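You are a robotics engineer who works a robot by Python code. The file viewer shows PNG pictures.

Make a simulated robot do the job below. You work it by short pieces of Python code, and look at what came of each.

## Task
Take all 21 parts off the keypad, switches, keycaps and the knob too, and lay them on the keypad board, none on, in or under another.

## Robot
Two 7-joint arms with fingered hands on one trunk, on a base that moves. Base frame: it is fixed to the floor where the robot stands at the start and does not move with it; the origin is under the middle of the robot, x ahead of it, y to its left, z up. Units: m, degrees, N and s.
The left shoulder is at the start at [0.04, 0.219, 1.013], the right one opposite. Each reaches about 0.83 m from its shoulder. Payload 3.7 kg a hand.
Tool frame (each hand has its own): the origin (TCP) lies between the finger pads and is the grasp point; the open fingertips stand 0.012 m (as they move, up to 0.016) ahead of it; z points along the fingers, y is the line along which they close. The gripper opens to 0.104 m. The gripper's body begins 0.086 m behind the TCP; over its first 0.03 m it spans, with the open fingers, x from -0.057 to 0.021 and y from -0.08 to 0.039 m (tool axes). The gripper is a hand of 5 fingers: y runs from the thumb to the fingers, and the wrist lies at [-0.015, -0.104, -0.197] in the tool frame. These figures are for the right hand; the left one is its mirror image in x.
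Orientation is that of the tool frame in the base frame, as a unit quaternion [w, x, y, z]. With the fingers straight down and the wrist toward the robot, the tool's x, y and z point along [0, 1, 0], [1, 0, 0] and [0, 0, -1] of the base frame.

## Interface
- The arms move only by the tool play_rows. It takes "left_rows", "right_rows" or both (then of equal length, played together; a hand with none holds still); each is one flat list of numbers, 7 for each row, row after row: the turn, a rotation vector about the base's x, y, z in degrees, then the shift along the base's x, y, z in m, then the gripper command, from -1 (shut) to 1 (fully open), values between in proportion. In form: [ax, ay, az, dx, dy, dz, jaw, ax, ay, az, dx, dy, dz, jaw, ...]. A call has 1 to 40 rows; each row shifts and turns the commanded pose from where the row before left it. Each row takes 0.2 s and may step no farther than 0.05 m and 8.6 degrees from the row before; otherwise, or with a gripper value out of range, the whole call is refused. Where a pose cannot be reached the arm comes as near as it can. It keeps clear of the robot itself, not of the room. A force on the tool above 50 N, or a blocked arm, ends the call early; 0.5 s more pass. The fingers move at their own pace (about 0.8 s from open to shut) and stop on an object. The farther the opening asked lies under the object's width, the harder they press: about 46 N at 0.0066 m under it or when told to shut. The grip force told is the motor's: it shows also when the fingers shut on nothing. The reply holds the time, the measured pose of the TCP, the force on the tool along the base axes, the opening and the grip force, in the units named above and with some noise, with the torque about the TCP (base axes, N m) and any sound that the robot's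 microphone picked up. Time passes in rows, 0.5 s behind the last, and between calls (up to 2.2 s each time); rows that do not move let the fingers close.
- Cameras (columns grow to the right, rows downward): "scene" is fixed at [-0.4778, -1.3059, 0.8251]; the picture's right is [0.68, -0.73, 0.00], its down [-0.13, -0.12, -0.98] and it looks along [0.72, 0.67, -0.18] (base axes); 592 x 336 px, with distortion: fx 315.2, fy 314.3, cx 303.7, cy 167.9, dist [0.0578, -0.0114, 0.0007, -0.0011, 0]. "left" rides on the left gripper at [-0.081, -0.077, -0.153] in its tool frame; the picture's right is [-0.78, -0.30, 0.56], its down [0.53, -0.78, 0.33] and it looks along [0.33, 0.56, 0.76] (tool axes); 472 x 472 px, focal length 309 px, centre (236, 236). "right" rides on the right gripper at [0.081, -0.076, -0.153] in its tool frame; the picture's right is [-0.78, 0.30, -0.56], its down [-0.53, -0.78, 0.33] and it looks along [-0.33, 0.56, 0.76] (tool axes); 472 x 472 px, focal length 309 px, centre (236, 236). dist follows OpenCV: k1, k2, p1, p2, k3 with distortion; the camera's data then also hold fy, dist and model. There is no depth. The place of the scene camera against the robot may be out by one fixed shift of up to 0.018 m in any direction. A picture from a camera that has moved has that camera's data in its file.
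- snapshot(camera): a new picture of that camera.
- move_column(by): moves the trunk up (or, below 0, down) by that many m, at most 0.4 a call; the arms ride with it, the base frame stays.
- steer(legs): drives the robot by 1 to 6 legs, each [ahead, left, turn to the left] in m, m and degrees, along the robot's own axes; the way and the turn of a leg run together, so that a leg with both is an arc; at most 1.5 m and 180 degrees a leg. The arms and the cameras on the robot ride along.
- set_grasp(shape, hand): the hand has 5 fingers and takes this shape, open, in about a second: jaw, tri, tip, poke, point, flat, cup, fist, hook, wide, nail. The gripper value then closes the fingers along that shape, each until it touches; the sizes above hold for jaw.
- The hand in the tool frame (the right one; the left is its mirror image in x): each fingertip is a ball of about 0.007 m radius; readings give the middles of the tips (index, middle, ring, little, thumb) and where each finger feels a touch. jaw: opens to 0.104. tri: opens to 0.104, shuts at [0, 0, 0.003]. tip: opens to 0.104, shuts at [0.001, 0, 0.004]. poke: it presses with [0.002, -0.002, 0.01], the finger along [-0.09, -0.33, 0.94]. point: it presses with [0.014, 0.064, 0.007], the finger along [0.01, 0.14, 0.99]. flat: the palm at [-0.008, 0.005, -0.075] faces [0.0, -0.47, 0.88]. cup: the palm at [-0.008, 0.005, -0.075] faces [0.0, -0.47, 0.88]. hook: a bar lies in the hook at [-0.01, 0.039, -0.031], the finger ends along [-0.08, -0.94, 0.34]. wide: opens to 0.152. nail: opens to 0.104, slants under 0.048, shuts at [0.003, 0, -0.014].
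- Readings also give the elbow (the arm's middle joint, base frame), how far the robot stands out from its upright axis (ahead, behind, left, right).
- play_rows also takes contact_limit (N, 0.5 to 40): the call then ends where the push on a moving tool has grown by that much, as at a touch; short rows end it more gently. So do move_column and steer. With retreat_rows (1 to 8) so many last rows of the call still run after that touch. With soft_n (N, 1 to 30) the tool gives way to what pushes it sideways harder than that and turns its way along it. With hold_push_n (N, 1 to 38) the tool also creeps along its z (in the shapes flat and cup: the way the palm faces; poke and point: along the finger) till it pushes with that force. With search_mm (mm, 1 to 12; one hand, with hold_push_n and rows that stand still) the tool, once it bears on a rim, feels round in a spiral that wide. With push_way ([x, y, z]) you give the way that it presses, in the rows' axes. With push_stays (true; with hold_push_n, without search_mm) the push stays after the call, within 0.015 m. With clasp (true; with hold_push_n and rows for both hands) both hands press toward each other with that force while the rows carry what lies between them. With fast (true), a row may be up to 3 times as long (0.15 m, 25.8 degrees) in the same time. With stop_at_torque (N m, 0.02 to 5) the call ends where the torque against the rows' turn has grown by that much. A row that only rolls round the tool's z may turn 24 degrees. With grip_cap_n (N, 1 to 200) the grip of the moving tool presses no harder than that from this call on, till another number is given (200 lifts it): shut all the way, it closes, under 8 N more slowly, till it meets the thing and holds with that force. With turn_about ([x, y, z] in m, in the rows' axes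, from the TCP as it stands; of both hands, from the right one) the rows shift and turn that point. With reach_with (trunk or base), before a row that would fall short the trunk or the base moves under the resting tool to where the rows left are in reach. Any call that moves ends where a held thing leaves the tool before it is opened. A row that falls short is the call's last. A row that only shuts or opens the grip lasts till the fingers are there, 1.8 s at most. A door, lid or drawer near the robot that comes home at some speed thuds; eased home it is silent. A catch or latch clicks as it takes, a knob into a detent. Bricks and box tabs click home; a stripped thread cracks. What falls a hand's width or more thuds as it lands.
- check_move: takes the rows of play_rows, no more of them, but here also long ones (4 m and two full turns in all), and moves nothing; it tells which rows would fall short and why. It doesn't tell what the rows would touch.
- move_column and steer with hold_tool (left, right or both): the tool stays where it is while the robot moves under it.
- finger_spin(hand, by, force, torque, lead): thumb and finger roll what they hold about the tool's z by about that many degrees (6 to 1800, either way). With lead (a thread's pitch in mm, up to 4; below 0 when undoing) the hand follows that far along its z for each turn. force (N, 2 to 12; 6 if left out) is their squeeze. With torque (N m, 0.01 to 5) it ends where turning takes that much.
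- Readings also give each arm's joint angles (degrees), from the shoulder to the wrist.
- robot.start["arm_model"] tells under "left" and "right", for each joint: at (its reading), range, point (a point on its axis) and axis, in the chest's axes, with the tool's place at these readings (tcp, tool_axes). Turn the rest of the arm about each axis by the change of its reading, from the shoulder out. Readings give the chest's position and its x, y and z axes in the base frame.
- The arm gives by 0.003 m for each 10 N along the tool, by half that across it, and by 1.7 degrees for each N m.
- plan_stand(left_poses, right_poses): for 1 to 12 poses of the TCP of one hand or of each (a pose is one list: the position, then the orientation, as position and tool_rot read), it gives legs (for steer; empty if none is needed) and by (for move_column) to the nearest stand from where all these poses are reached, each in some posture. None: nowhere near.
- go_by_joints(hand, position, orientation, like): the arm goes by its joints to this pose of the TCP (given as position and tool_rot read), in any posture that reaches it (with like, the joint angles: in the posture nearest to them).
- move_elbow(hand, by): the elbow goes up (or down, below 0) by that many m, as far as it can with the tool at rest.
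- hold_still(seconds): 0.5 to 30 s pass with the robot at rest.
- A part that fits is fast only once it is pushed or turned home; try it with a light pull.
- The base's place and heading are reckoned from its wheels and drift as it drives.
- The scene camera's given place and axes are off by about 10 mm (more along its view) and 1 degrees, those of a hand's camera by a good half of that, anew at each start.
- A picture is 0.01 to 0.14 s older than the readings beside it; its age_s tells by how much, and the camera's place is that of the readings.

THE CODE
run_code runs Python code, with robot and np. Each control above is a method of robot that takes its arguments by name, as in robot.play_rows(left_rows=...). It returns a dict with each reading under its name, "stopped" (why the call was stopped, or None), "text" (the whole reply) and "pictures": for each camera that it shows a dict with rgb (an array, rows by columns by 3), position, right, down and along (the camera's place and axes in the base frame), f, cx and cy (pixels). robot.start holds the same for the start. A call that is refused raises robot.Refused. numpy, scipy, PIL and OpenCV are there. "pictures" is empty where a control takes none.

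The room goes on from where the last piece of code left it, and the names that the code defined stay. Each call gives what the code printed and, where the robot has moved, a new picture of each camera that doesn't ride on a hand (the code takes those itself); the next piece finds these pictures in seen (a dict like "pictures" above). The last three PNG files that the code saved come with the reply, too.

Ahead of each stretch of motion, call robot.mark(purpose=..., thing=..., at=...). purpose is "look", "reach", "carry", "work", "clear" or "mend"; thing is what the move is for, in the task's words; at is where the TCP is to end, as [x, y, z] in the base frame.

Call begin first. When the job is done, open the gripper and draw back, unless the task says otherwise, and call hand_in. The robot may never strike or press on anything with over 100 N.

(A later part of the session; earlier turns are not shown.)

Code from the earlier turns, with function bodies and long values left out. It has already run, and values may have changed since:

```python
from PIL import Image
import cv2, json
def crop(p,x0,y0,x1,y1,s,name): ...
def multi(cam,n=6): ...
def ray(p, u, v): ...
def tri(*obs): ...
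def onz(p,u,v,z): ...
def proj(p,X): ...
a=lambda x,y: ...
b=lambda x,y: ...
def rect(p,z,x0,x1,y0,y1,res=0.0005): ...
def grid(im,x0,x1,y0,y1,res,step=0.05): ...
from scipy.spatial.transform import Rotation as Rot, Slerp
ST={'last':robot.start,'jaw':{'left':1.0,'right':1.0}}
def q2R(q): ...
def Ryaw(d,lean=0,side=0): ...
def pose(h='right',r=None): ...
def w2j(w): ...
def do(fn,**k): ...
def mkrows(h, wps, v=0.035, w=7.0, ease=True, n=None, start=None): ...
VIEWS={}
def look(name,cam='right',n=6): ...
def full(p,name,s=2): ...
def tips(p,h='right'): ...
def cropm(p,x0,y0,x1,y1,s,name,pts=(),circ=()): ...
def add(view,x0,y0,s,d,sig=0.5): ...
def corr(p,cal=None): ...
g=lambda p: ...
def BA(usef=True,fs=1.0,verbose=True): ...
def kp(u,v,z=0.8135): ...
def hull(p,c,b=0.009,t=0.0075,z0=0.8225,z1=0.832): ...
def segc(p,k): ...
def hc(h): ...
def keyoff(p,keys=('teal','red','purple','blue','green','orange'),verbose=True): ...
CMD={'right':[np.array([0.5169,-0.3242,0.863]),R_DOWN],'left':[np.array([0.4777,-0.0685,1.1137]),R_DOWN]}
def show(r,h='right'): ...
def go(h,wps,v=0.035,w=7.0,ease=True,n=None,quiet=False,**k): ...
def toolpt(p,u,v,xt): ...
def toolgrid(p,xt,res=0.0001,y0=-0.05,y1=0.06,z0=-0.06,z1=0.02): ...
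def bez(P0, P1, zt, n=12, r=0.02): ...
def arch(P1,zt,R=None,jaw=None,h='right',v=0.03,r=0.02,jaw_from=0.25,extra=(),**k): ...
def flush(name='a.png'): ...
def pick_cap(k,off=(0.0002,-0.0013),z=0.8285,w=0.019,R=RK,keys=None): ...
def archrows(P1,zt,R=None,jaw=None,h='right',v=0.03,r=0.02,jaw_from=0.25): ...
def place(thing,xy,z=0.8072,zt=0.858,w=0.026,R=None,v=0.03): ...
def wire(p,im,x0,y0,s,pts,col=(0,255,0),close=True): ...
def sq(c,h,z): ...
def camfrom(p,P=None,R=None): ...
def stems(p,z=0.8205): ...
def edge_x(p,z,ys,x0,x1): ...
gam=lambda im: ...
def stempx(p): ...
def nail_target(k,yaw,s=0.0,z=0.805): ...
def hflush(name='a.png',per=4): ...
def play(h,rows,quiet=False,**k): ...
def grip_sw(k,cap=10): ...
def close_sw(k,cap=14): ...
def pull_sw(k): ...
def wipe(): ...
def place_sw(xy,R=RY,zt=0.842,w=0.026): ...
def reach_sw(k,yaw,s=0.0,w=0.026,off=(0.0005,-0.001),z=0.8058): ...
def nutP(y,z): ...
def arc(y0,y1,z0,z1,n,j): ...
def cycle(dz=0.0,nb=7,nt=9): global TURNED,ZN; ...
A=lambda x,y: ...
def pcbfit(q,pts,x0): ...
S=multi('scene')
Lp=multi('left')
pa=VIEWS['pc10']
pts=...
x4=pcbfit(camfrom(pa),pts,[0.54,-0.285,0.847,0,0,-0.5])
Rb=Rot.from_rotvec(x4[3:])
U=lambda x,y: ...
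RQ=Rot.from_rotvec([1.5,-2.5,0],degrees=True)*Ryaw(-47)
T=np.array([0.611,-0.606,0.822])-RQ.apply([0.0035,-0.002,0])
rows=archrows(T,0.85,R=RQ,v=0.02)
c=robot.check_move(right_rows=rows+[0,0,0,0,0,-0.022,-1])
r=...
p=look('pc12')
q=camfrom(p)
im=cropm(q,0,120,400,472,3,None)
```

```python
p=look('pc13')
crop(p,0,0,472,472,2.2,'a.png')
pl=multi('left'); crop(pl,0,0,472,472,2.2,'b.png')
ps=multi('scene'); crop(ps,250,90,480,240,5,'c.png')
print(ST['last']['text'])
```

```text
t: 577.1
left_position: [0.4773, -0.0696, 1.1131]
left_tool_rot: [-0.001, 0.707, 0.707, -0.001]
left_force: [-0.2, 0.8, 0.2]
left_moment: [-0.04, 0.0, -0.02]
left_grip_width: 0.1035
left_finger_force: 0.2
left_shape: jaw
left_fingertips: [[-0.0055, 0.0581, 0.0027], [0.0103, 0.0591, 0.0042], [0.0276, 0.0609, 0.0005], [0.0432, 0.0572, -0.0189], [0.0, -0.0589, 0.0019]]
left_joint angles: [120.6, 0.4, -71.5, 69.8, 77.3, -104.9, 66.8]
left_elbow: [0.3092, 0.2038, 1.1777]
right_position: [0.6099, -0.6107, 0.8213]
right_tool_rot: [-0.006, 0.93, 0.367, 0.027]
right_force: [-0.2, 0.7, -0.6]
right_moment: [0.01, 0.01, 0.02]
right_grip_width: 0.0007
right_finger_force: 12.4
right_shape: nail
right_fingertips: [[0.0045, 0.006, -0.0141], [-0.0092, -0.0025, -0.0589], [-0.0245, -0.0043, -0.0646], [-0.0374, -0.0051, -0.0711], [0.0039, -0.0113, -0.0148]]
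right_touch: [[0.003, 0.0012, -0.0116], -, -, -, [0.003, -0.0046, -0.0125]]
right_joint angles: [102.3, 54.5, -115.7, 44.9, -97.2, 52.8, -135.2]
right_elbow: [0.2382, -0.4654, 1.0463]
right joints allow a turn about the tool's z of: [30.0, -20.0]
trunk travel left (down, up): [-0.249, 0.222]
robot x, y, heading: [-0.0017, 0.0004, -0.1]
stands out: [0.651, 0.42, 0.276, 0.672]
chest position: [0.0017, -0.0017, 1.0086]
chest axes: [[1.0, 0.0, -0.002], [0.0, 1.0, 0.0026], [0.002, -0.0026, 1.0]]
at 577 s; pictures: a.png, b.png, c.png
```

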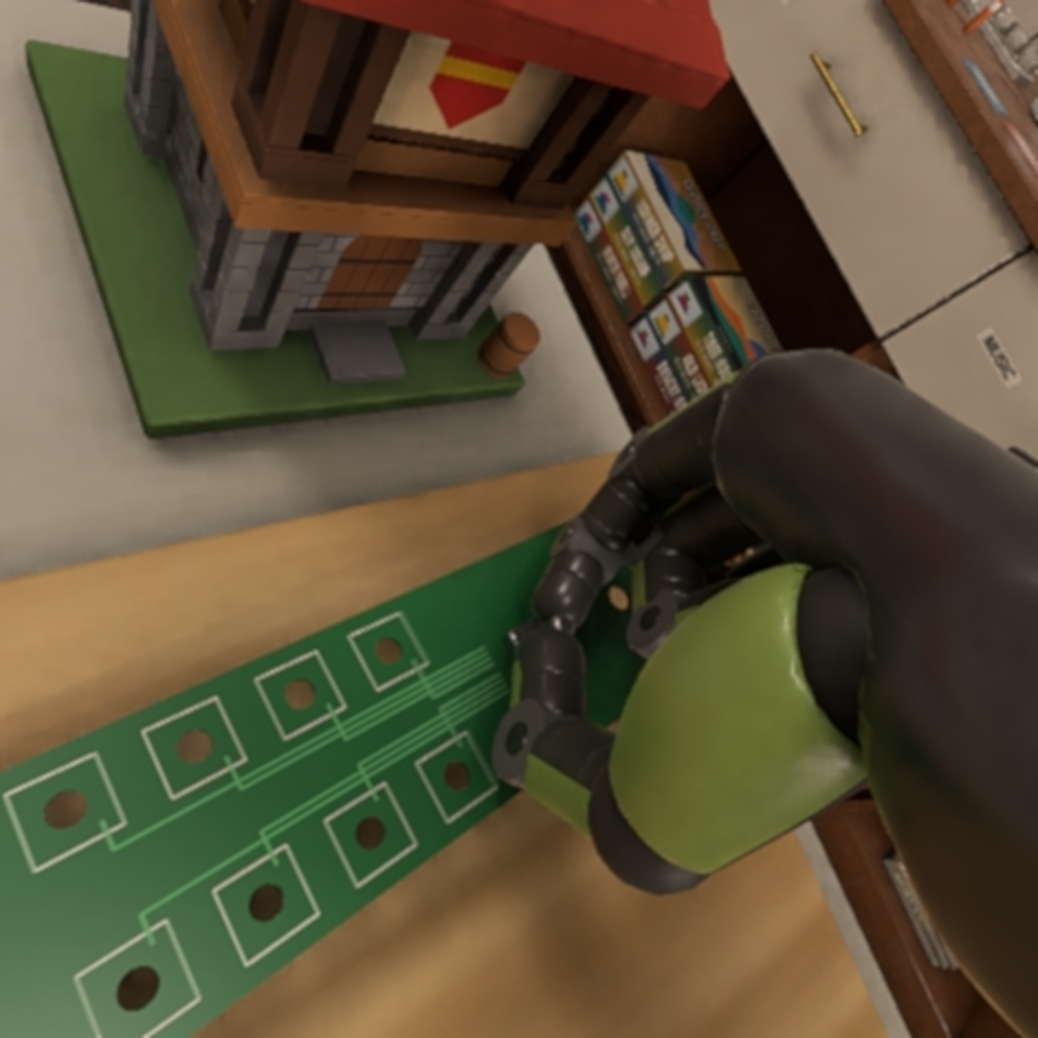

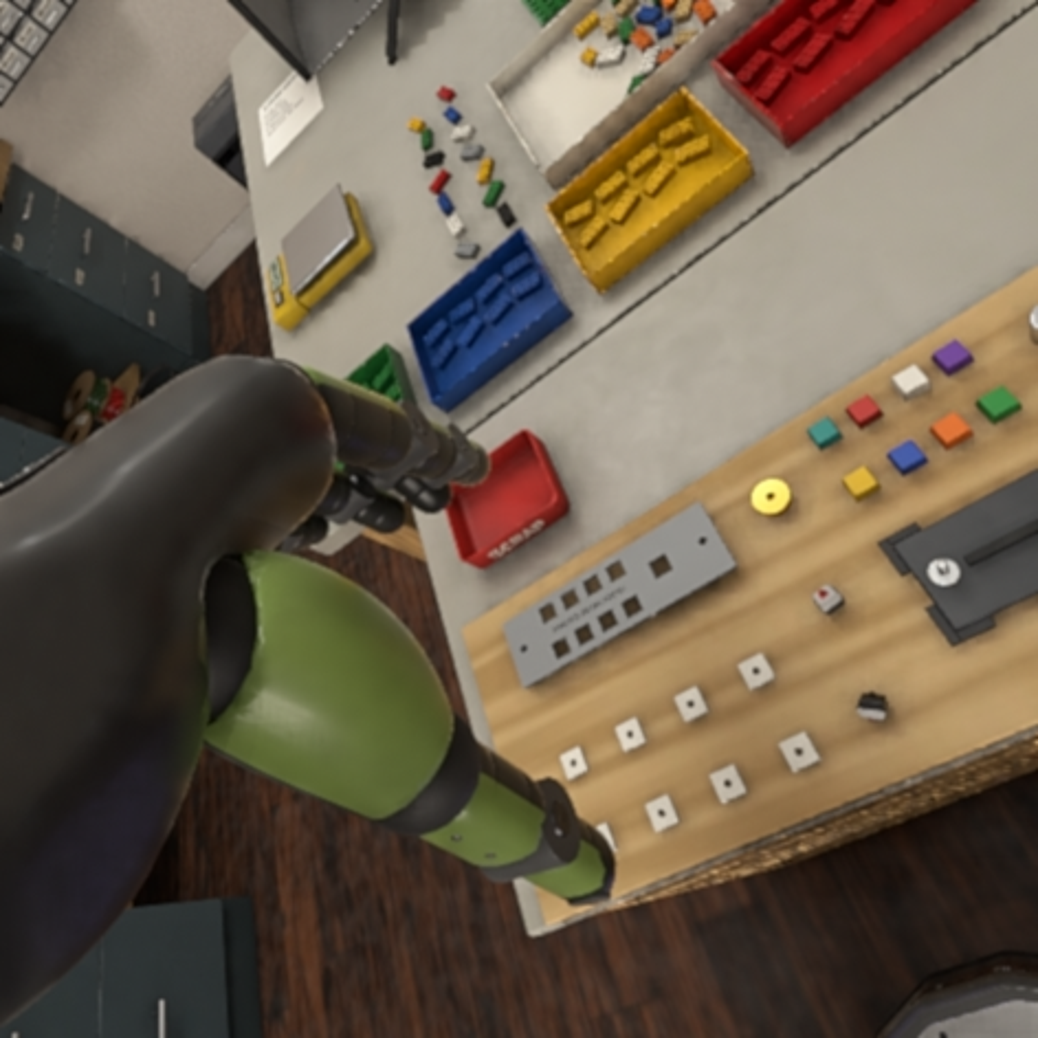

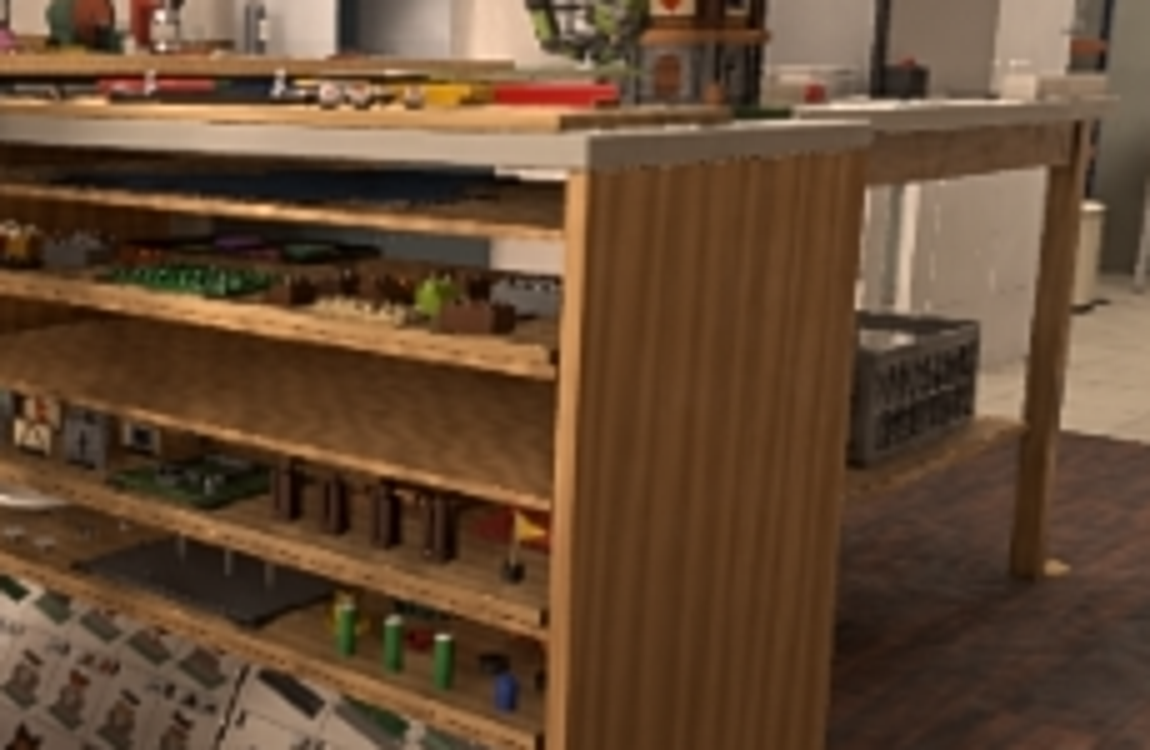

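```python
p=VIEWS['pc13']
s=2.2
far=[(65,808),(195,746),(299,694),(387,651)]
near=[(138,988),(266,902),(371,832),(455,775)]
vs=[0.0528,0.0308,0.0088,-0.0132]
pts=[((0.016,v,0),(a/s,b/s)) for v,(a,b) in zip(vs,far)]+[((-0.016,v,0),(a/s,b/s)) for v,(a,b) in zip(vs,near)]+[((0,-0.0838,0),(618/s,598/s))]
q=camfrom(p)
x=pcbfit(q,pts,np.array([0.61,-0.56,0.82,0,0,0.]))
for c in [(0.027,0.093,0),(-0.027,0.093,0),(0.027,-0.093,0),(-0.027,-0.093,0),(0,-0.046,0)]:
    print(c,Rot.from_rotvec(x[3:]).apply(c)+x[:3])
print('board edge',onz(q,0,582/s,0.7915),onz(q,300/s,522/s,0.7915),onz(q,615/s,453/s,0.7915))
print('right edge',onz(q,798/s,828/s,0.7915),onz(q,890/s,1035/s,0.7915))
print('pcb far edge',onz(q,0,772/s,x[2]),onz(q,555/s,527/s,x[2]))
print('pcb near edge',onz(q,195/s,1036/s,x[2]),onz(q,510/s,797/s,x[2]))
```

```text
c [ 0.6029 -0.5608  0.8204] rot [-0.8882  7.9738  5.1194] rms 0.18733234545046443
(0.027, 0.093, 0) [ 0.6211 -0.4658  0.8158]
(-0.027, 0.093, 0) [ 0.5679 -0.4705  0.8233]
(0.027, -0.093, 0) [ 0.6379 -0.651   0.8175]
(-0.027, -0.093, 0) [ 0.5846 -0.6557  0.825 ]
(0, -0.046, 0) [ 0.607  -0.6066  0.8208]
board edge [ 0.6652 -0.5067  0.7915] [ 0.6636 -0.574   0.7915] [ 0.663  -0.7022  0.7915]
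right edge [ 0.5115 -0.7064  0.7915] [ 0.4415 -0.7043  0.7915]
pcb far edge [ 0.6235 -0.4997  0.8204] [ 0.6362 -0.6336  0.8204]
pcb near edge [ 0.5706 -0.5153  0.8204] [ 0.5777 -0.5874  0.8204]
at 577 s; pictures: none, as the robot has not moved
```

```python
RQ2=Rot.from_rotvec([1.5,-2.5,0],degrees=True)*Ryaw(-52.5)
print((RQ2*CMD['right'][1].inv()).as_rotvec(degrees=True))
robot.mark(purpose='carry',thing='circuit board',at=[0.613,-0.6098,0.803])
r=go('right',[([0.613,-0.6098,0.8105],RQ2,None),([0.613,-0.6098,0.799],None,None)],v=0.003,w=1.5,ease=False,contact_limit=2.5)
print(r['stopped'],r['right_position'],r['right_force'],CMD['right'][0])
p=look('pc14');crop(p,0,0,472,472,2.2,'a.png')
```

```text
[ 0.2399  0.1439 -5.4929]
t 579.5 P [ 0.6154 -0.6091  0.8019] err(mm) [2.4 0.7 0. ] rot [  2.7  -1.3 -52. ] F [0.1, -0.3, 1.0] w 0.0015 ff 11.8 STOP: stopped in row 8 (right hand): the force on the tool changed by as much as was asked; the commanded pose now l | right_touch: [[0.0029, -0.0006, -0.0093], None, None, None, [0.0034, -0.0059, -0.0137]]
stopped in row 8 (right hand): the force on the tool changed by as much as was asked; the commanded pose now lies on the row's line, as far along as the tool got [0.6154, -0.6091, 0.8019] [0.1, -0.3, 1.0] [ 0.613  -0.6098  0.8019]
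at 579 s; pictures: scene, a.png
```

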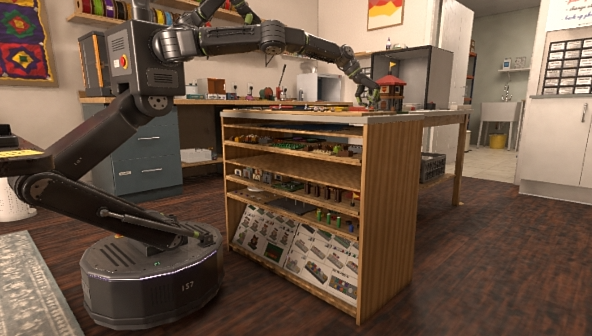

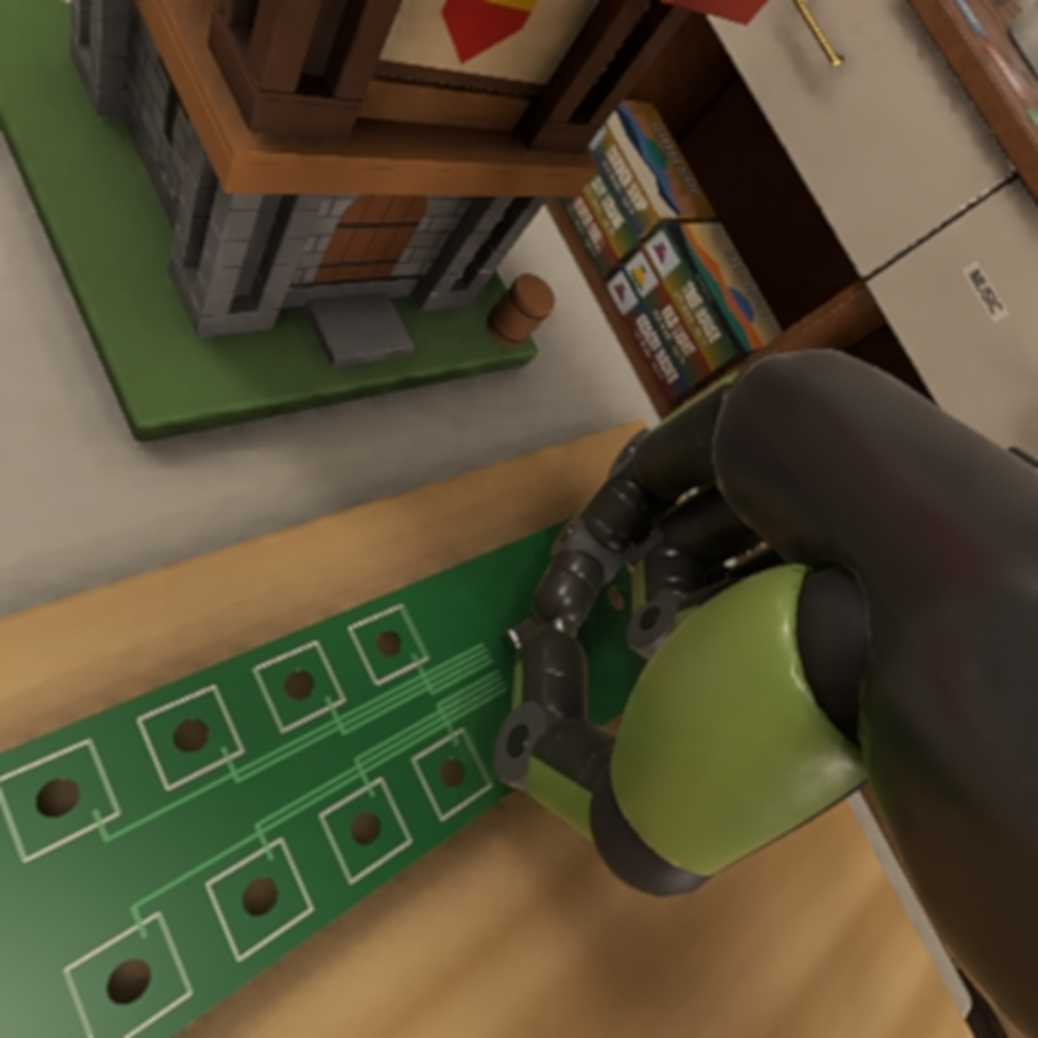

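```python
p=VIEWS['pc14'];s=2.2
far=[(57,798),(191,736),(298,685),(387,643)]
near=[(129,981),(259,897),(365,829),(452,773)]
pts=[((0.016,v,0),(a/s,b/s)) for v,(a,b) in zip(vs,far)]+[((-0.016,v,0),(a/s,b/s)) for v,(a,b) in zip(vs,near)]+[((0,-0.0838,0),(616/s,598/s))]
q=camfrom(p)
x=pcbfit(q,pts,np.array([0.61,-0.56,0.80,0,0,0.]))
rows=mkrows('right',[([0.613,-0.6098,0.835],None,w2j(0.02)),([0.60,-0.60,0.875],None,w2j(0.04)),([0.50,-0.47,0.96],Ryaw(-40),1.0)],0.025,5,start=tuple(CMD['right']))
print(np.array(rows).reshape(-1,7).round(4))
c=robot.check_move(right_rows=list(np.ravel(rows)));print(c['text'])
```

```text
c [ 0.6142 -0.5581  0.803 ] rot [ 0.7731  3.4994 -0.6142] rms 0.2764038488028382
[[ 0.      0.      0.      0.      0.      0.0097 -0.8878]
 [ 0.      0.      0.      0.      0.      0.013  -0.737 ]
 [ 0.      0.      0.     -0.0016  0.0012  0.0154 -0.568 ]
 [ 0.      0.      0.     -0.0054  0.0041  0.0167 -0.407 ]
 [-0.0008  0.0011  0.0058 -0.006   0.0045  0.0184 -0.2302]
 [-0.2022  0.2663  1.4304 -0.0114  0.0149  0.0097 -0.0893]
 [-0.2095  0.2759  1.4822 -0.0119  0.0154  0.0101  0.0566]
 [-0.212   0.2791  1.4995 -0.012   0.0156  0.0102  0.2043]
 [-0.2095  0.2759  1.4822 -0.0119  0.0154  0.0101  0.3503]
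 [-0.2022  0.2663  1.4304 -0.0114  0.0149  0.0097  0.4912]
 [-0.19    0.2502  1.3441 -0.0108  0.014   0.0091  0.6235]
 [-0.1729  0.2277  1.2233 -0.0098  0.0127  0.0083  0.744 ]
 [-0.151   0.1988  1.0679 -0.0085  0.0111  0.0073  0.8492]
 [-0.1241  0.1634  0.8779 -0.007   0.0091  0.006   0.9356]
 [-0.0924  0.1217  0.6535 -0.0052  0.0068  0.0044  1.    ]]
every row is in reach
right fingertips at the last pose, as now bent (base frame): [[0.507, -0.47, 0.975], [0.494, -0.476, 1.02], [0.482, -0.487, 1.026], [0.474, -0.495, 1.032], [0.494, -0.461, 0.977]]
at 579 s; pictures: scene
```

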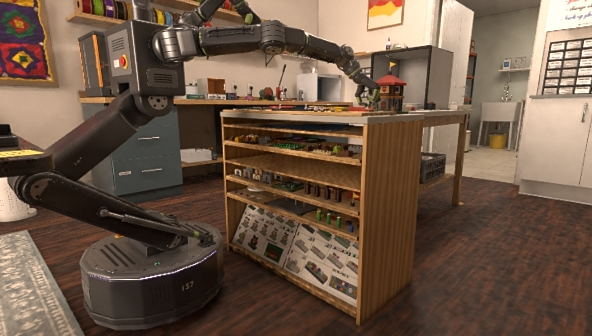

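```python
robot.mark(purpose='clear',thing='circuit board',at=[0.50,-0.42,0.99])
r=play('right',[0,0,0,0,0,0.001,w2j(0.019)])
print(r['text'])
p=look('pc15');crop(p,0,0,472,472,2.2,'a.png')
```

```text
t 580.1 P [ 0.6152 -0.6095  0.802 ] err(mm) [ 2.2  0.3 -0.9] rot [  2.7  -1.2 -52. ] F [-0.3, -0.6, -1.2] w 0.0059 ff 0.0
t: 580.1
left_position: [0.4773, -0.0697, 1.113]
left_tool_rot: [-0.001, 0.707, 0.707, -0.001]
left_force: [-0.6, -0.4, 0.4]
left_moment: [0.01, -0.01, -0.01]
left_grip_width: 0.1035
left_finger_force: 0.0
left_shape: jaw
left_fingertips: [[-0.0055, 0.0581, 0.0027], [0.0103, 0.0591, 0.0042], [0.0276, 0.0609, 0.0005], [0.0432, 0.0572, -0.0189], [0.0, -0.0589, 0.0019]]
left_joint angles: [120.6, 0.3, -71.5, 69.8, 77.3, -104.9, 66.8]
left_elbow: [0.3092, 0.2038, 1.1777]
right_position: [0.6152, -0.6095, 0.802]
right_tool_rot: [-0.009, 0.945, 0.325, 0.023]
right_force: [-0.3, -0.6, -1.2]
right_moment: [0.03, -0.03, 0.02]
right_grip_width: 0.0059
right_finger_force: 0.0
right_shape: nail
right_fingertips: [[0.004, 0.0076, -0.0144], [-0.0092, -0.0025, -0.0589], [-0.0245, -0.0043, -0.0646], [-0.0374, -0.0051, -0.0711], [0.0033, -0.013, -0.0153]]
right_joint angles: [99.4, 51.6, -116.2, 41.2, -97.6, 53.3, -129.8]
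right_elbow: [0.2489, -0.4582, 1.035]
right joints allow a turn about the tool's z of: [30.0, -20.0]
trunk travel left (down, up): [-0.247, 0.224]
robot x, y, heading: [-0.0017, 0.0004, -0.1]
stands out: [0.654, 0.42, 0.276, 0.669]
chest position: [0.0018, -0.0017, 1.0085]
chest axes: [[1.0, 0.0, -0.0021], [0.0, 1.0, 0.0026], [0.0021, -0.0026, 1.0]]
at 580 s; pictures: scene, a.png
```

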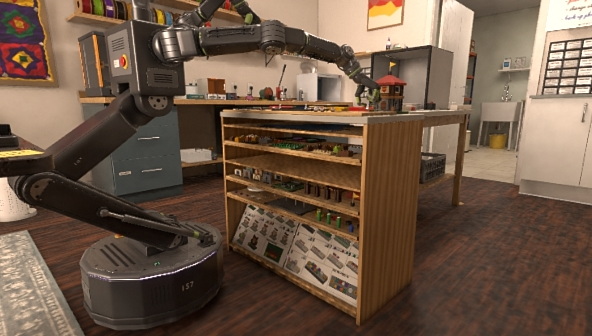

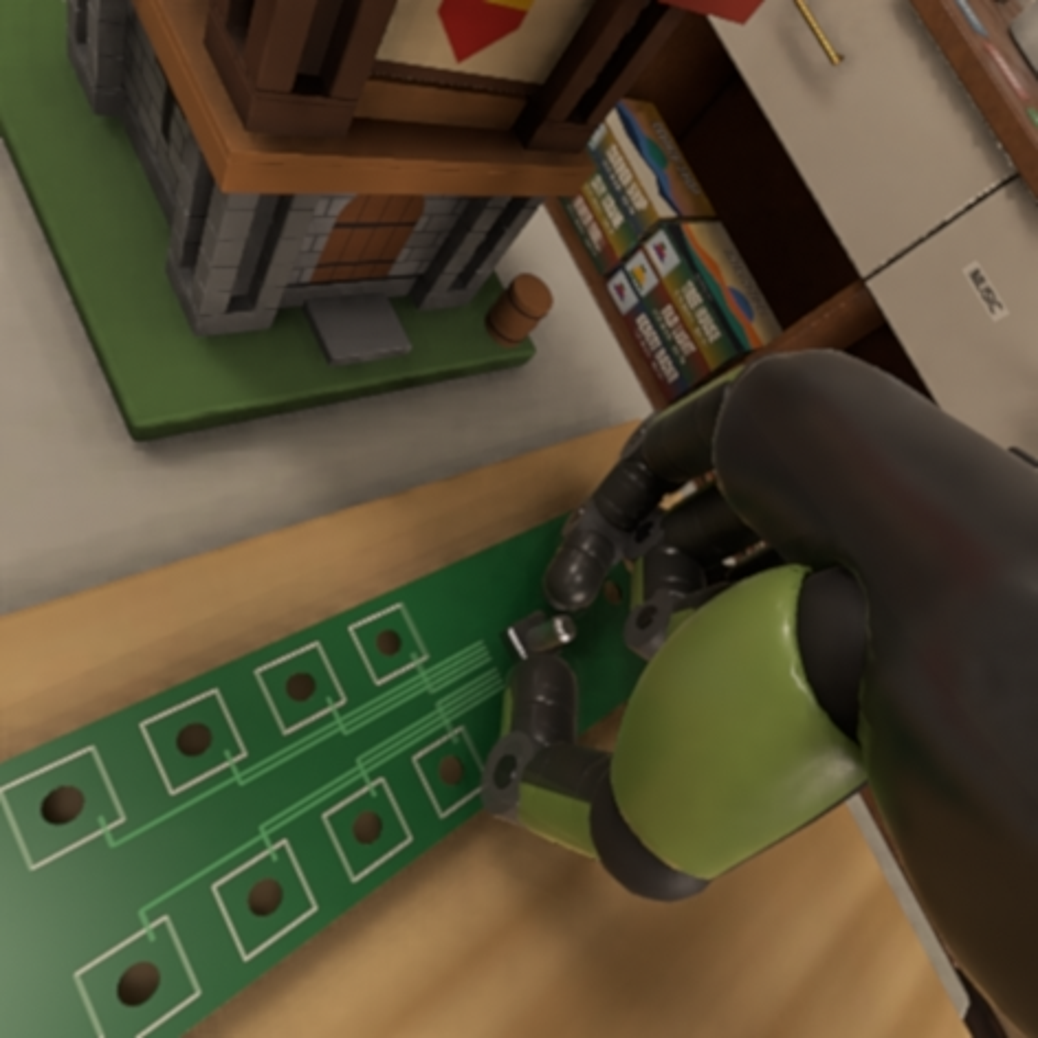

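```python
def vcam(P,R):
    M=R.as_matrix()
    return dict(position=np.array(P)+M@np.array([0.081,-0.076,-0.153]),right=M@np.array([-0.78,0.30,-0.56]),down=M@np.array([-0.53,-0.78,0.33]),along=M@np.array([-0.33,0.56,0.76]),f=309,cx=236,cy=236)
T=np.array([[0.45,-0.44,0.797],[0.45,-0.513,0.797],[0.53,-0.44,0.797],[0.53,-0.513,0.797],[0.61,-0.465,0.8],[0.61,-0.655,0.8],[0.62,-0.391,0.795],[0.62,-0.33,0.8]])
for P,yw in [([0.42,-0.40,0.97],-30),([0.40,-0.44,0.95],-30),([0.38,-0.46,0.95],-20),([0.40,-0.46,0.97],-20),([0.38,-0.45,0.97],-30),([0.38,-0.42,0.95],-40)]:
    print(P,yw,proj(vcam(P,Ryaw(yw)),T).round().astype(int).tolist())
    rows=mkrows('right',[([0.613,-0.6098,0.84],None,w2j(0.022)),([0.595,-0.60,0.875],None,w2j(0.035)),(P,Ryaw(yw),1.0)],0.03,5,start=tuple(CMD['right']))
    c=robot.check_move(right_rows=list(np.ravel(rows)));print(len(rows)//7,c['text'].split('\n')[0])
```

```text
[0.42, -0.4, 0.97] -30 [[176, 294], [230, 292], [172, 228], [223, 233], [187, 173], [290, 194], [129, 157], [73, 142]]
17 every row is in reach
[0.4, -0.44, 0.95] -30 [[147, 273], [209, 273], [144, 202], [202, 210], [163, 145], [278, 173], [97, 124], [32, 105]]
16 every row is in reach
[0.38, -0.46, 0.95] -20 [[139, 251], [201, 264], [149, 186], [205, 204], [177, 138], [288, 185], [118, 110], [61, 82]]
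16 every row is in reach
[0.4, -0.46, 0.97] -20 [[130, 275], [192, 285], [141, 208], [197, 224], [169, 159], [280, 201], [111, 133], [54, 108]]
16 every row is in reach
[0.38, -0.45, 0.97] -30 [[131, 259], [192, 261], [129, 193], [187, 201], [148, 139], [263, 167], [84, 118], [21, 99]]
16 every row is in reach
[0.38, -0.42, 0.95] -40 [[153, 252], [210, 244], [138, 184], [194, 185], [145, 124], [261, 139], [76, 111], [7, 97]]
17 every row is in reach
at 580 s; pictures: scene
```

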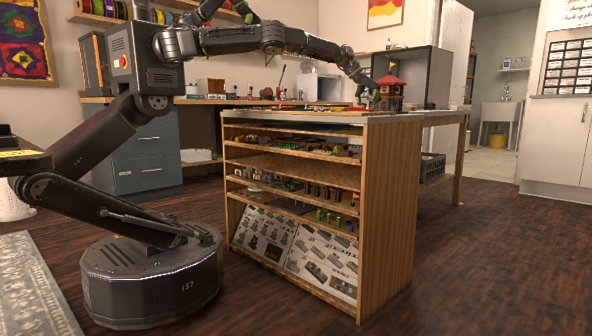

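```python
PF=[0.39,-0.44,0.95]
robot.mark(purpose='clear',thing='circuit board',at=PF)
r=go('right',[([0.613,-0.6098,0.84],None,w2j(0.022)),([0.595,-0.60,0.875],None,w2j(0.035)),(PF,Ryaw(-35),1.0)],v=0.03,w=5)
print(r['text'])
p=look('fin1',n=10);crop(p,0,0,472,472,2.2,'a.png');crop(p,90,100,300,310,5,'b.png')
pl=multi('left',10); crop(pl,210,100,472,420,3.6,'c.png')
```

```text
t 584.1 P [ 0.3903 -0.4413  0.951 ] err(mm) [ 0.3 -1.3  1. ] rot [  0.2   0.2 -34.6] F [0.1, 0.0, 0.3] w 0.0936 ff 0.0
t: 584.1
left_position: [0.4771, -0.0695, 1.1131]
left_tool_rot: [-0.001, 0.707, 0.707, -0.001]
left_force: [0.0, 0.1, 0.4]
left_moment: [-0.02, 0.02, 0.02]
left_grip_width: 0.1035
left_finger_force: 0.1
left_shape: jaw
left_fingertips: [[-0.0055, 0.0581, 0.0027], [0.0103, 0.0591, 0.0042], [0.0276, 0.0609, 0.0005], [0.0432, 0.0572, -0.0189], [0.0, -0.0589, 0.0019]]
left_joint angles: [120.5, 0.3, -71.6, 69.6, 77.2, -104.8, 66.6]
left_elbow: [0.3092, 0.2038, 1.1777]
right_position: [0.3903, -0.4413, 0.951]
right_tool_rot: [-0.002, 0.885, 0.465, 0.0]
right_force: [0.1, 0.0, 0.3]
right_moment: [0.02, 0.02, -0.04]
right_grip_width: 0.0936
right_finger_force: 0.0
right_shape: nail
right_fingertips: [[-0.0005, 0.0579, 0.002], [-0.0088, -0.0041, -0.0471], [-0.0253, -0.0066, -0.0561], [-0.037, -0.0081, -0.0623], [0.0005, -0.0599, 0.0008]]
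right_joint angles: [133.9, 87.1, -105.6, 120.4, -108.0, 97.7, -118.6]
right_elbow: [0.0692, -0.5357, 1.0311]
right joints allow a turn about the tool's z of: [90.0, -40.0]
trunk travel left (down, up): [-0.247, 0.224]
robot x, y, heading: [-0.0017, 0.0004, -0.1]
stands out: [0.554, 0.42, 0.276, 0.603]
chest position: [0.0012, -0.0024, 1.0086]
chest axes: [[1.0, 0.0, -0.0009], [0.0, 1.0, 0.0023], [0.0009, -0.0023, 1.0]]
at 587 s; pictures: scene, a.png, b.png, c.png
```

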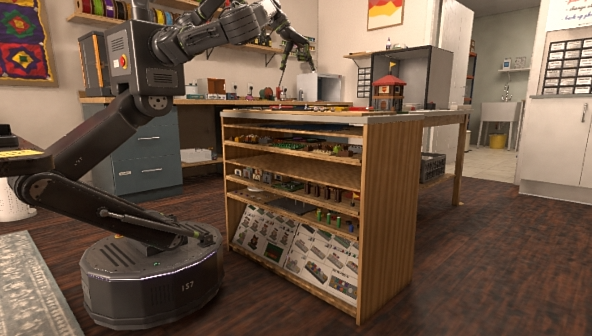

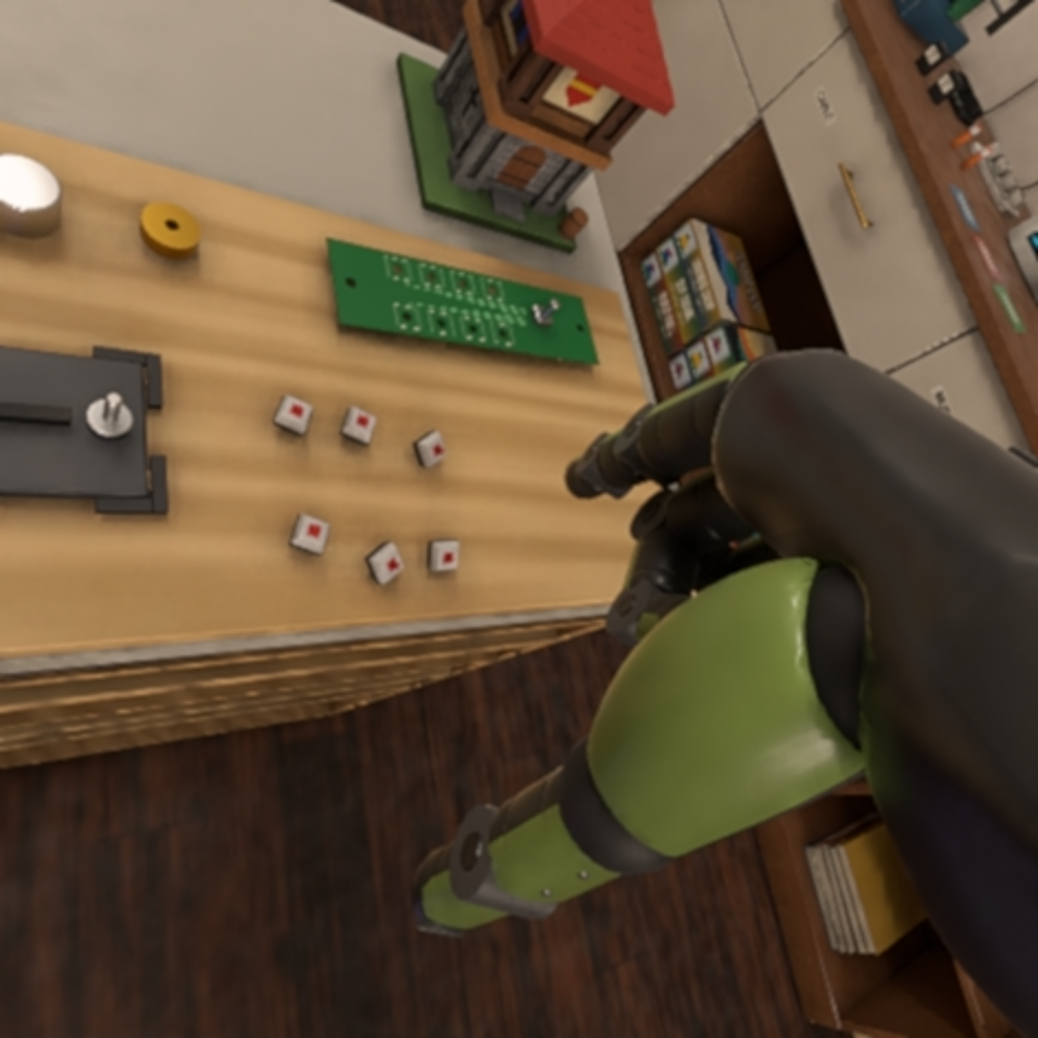

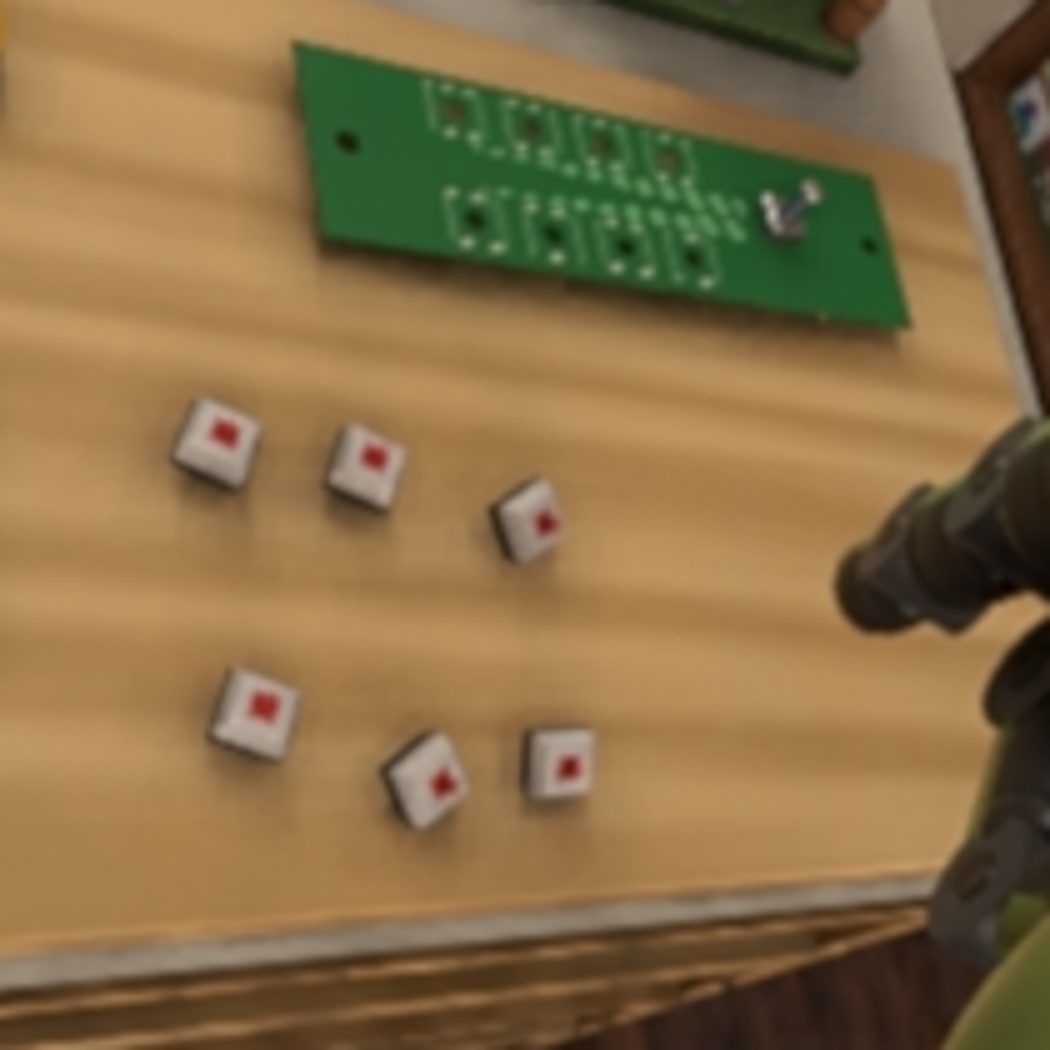

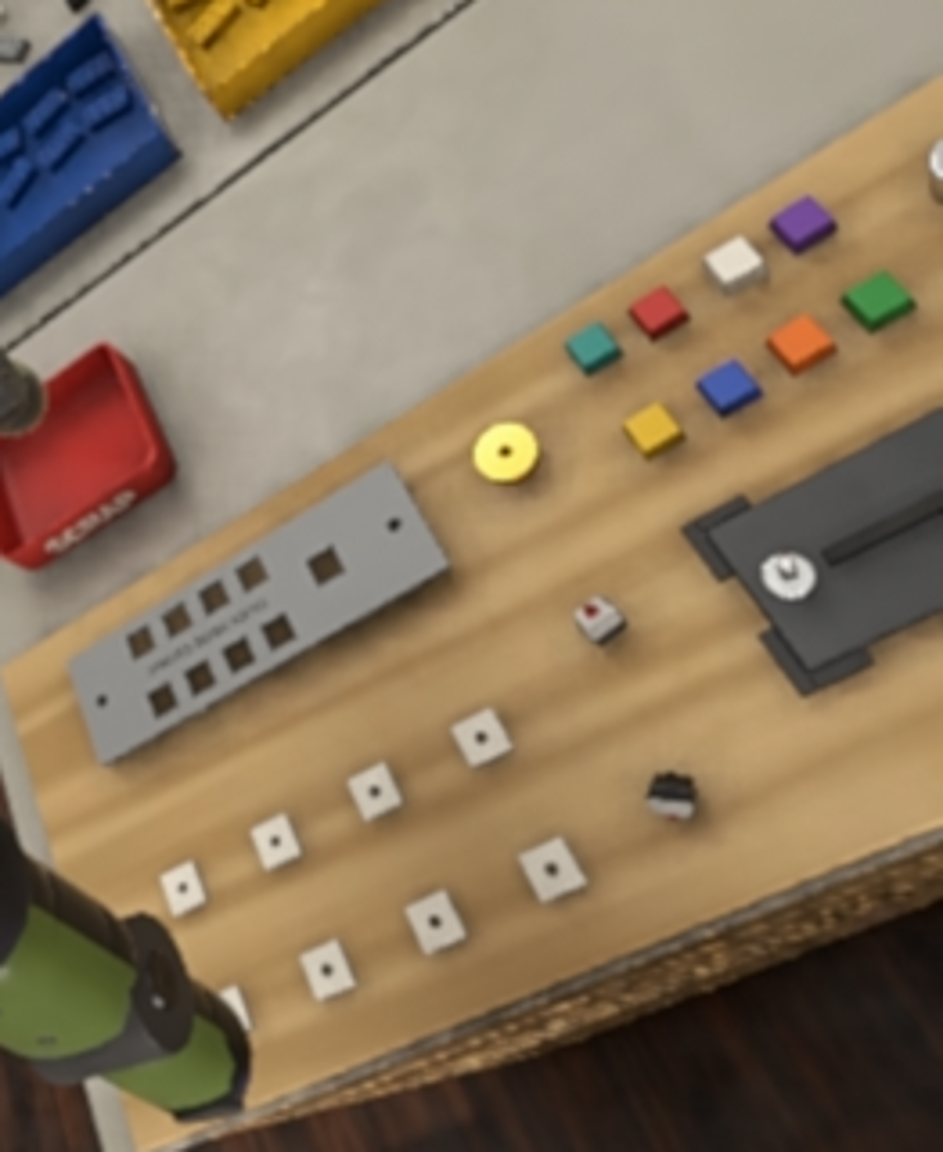

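```python
q=camfrom(VIEWS['fin1']);s=2.2
for n,(a,b,z) in dict(s1=(293,414,.8),s2=(359,425,.8),s3=(430,449,.8),s4=(310,534,.8),s5=(385,563,.8),s6=(443,556,.8),nut=(170,226,.798),pc1=(327,238,.801),pc2=(338,324,.801),pc3=(582,296,.801),pc4=(599,364,.801)).items():
    print(n,onz(q,a/s,b/s,z).round(3))
print('near edge',onz(q,300/s,632/s,.7915).round(3),onz(q,560/s,607/s,.7915).round(3))
s0=robot.start['pictures']['scene'];s1=multi('scene',8)
A=Image.fromarray(s0['rgb']).crop((210,50,480,140)).resize((1350,450),Image.BICUBIC);B=Image.fromarray(s1['rgb']).crop((210,50,480,140)).resize((1350,450),Image.BICUBIC)
im=Image.new('RGB',(1350,900));im.paste(A,(0,0));im.paste(B,(0,450));im.save('a.png')
if 'left' in robot.start['pictures']:
    l0=robot.start['pictures']['left'];l1=multi('left',8)
    im=Image.new('RGB',(1416,708));im.paste(Image.fromarray(l0['rgb']).resize((708,708)),(0,0));im.paste(Image.fromarray(l1['rgb']).resize((708,708)),(708,0));im.save('b.png')
```

```text
s1 [ 0.53  -0.438  0.8  ]
s2 [ 0.527 -0.472  0.8  ]
s3 [ 0.516 -0.511  0.8  ]
s4 [ 0.468 -0.44   0.8  ]
s5 [ 0.453 -0.475  0.8  ]
s6 [ 0.456 -0.507  0.8  ]
nut [ 0.626 -0.39   0.798]
pc1 [ 0.64  -0.468  0.801]
pc2 [ 0.585 -0.468  0.801]
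pc3 [ 0.644 -0.656  0.801]
pc4 [ 0.589 -0.656  0.801]
near edge [ 0.425 -0.433  0.792] [ 0.425 -0.583  0.792]
at 591 s; pictures: a.png, b.png
```

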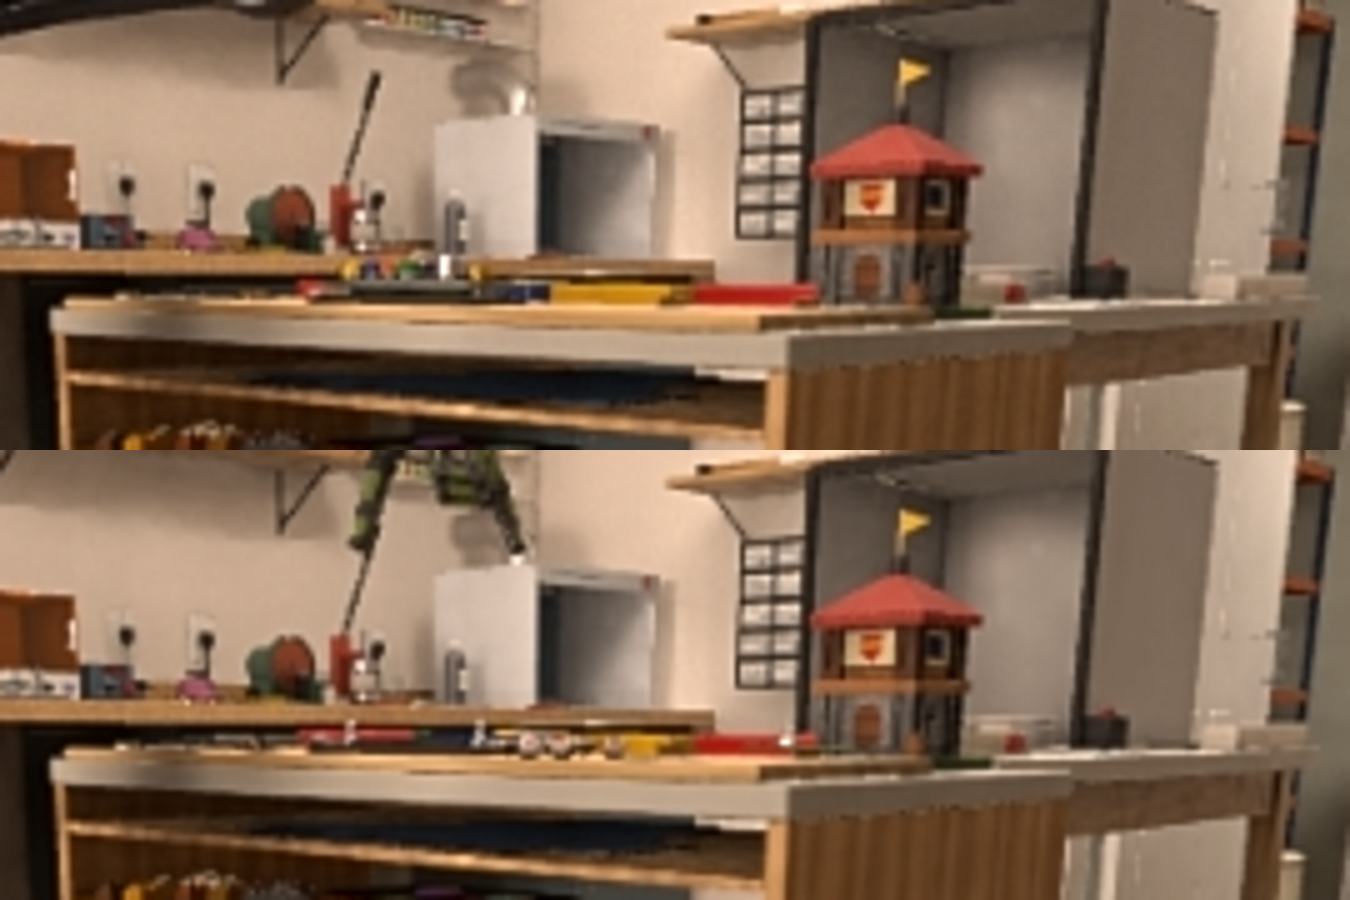

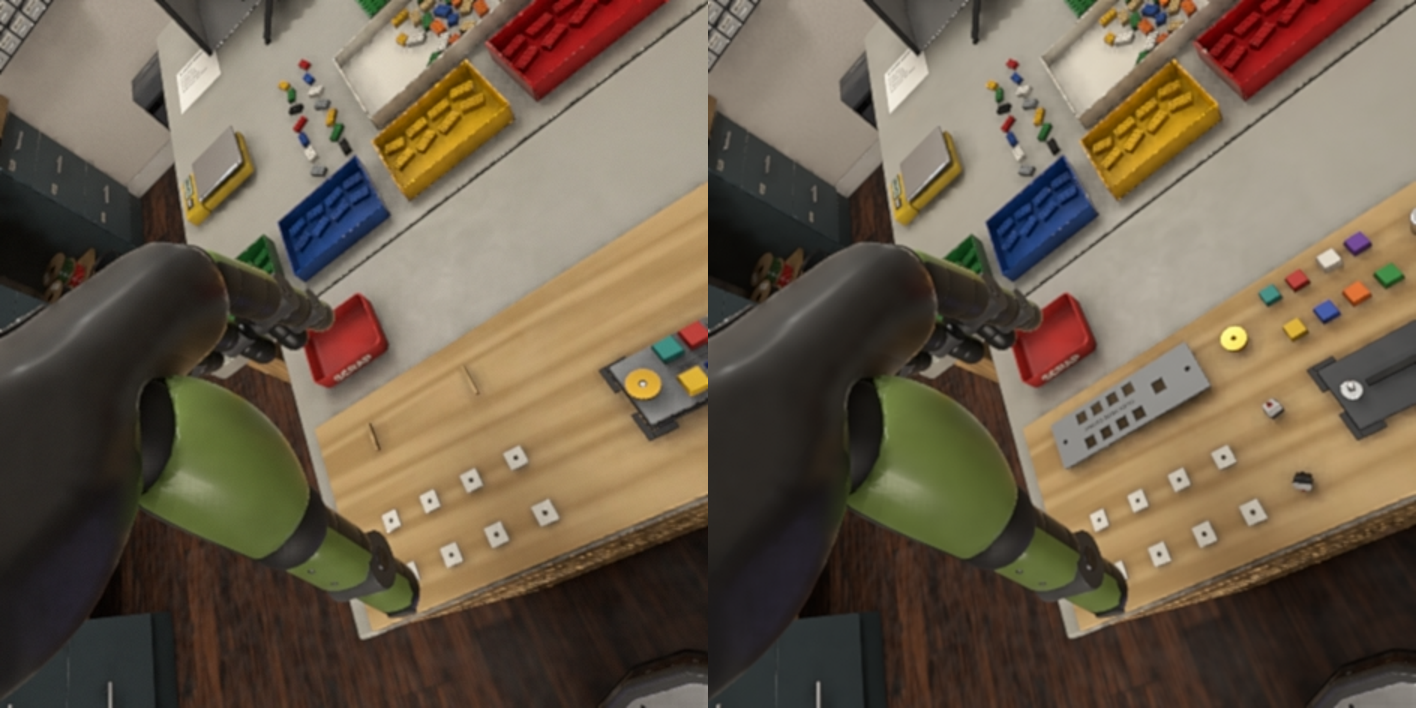

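Request:
hand_in()

```text
Handed in.
```

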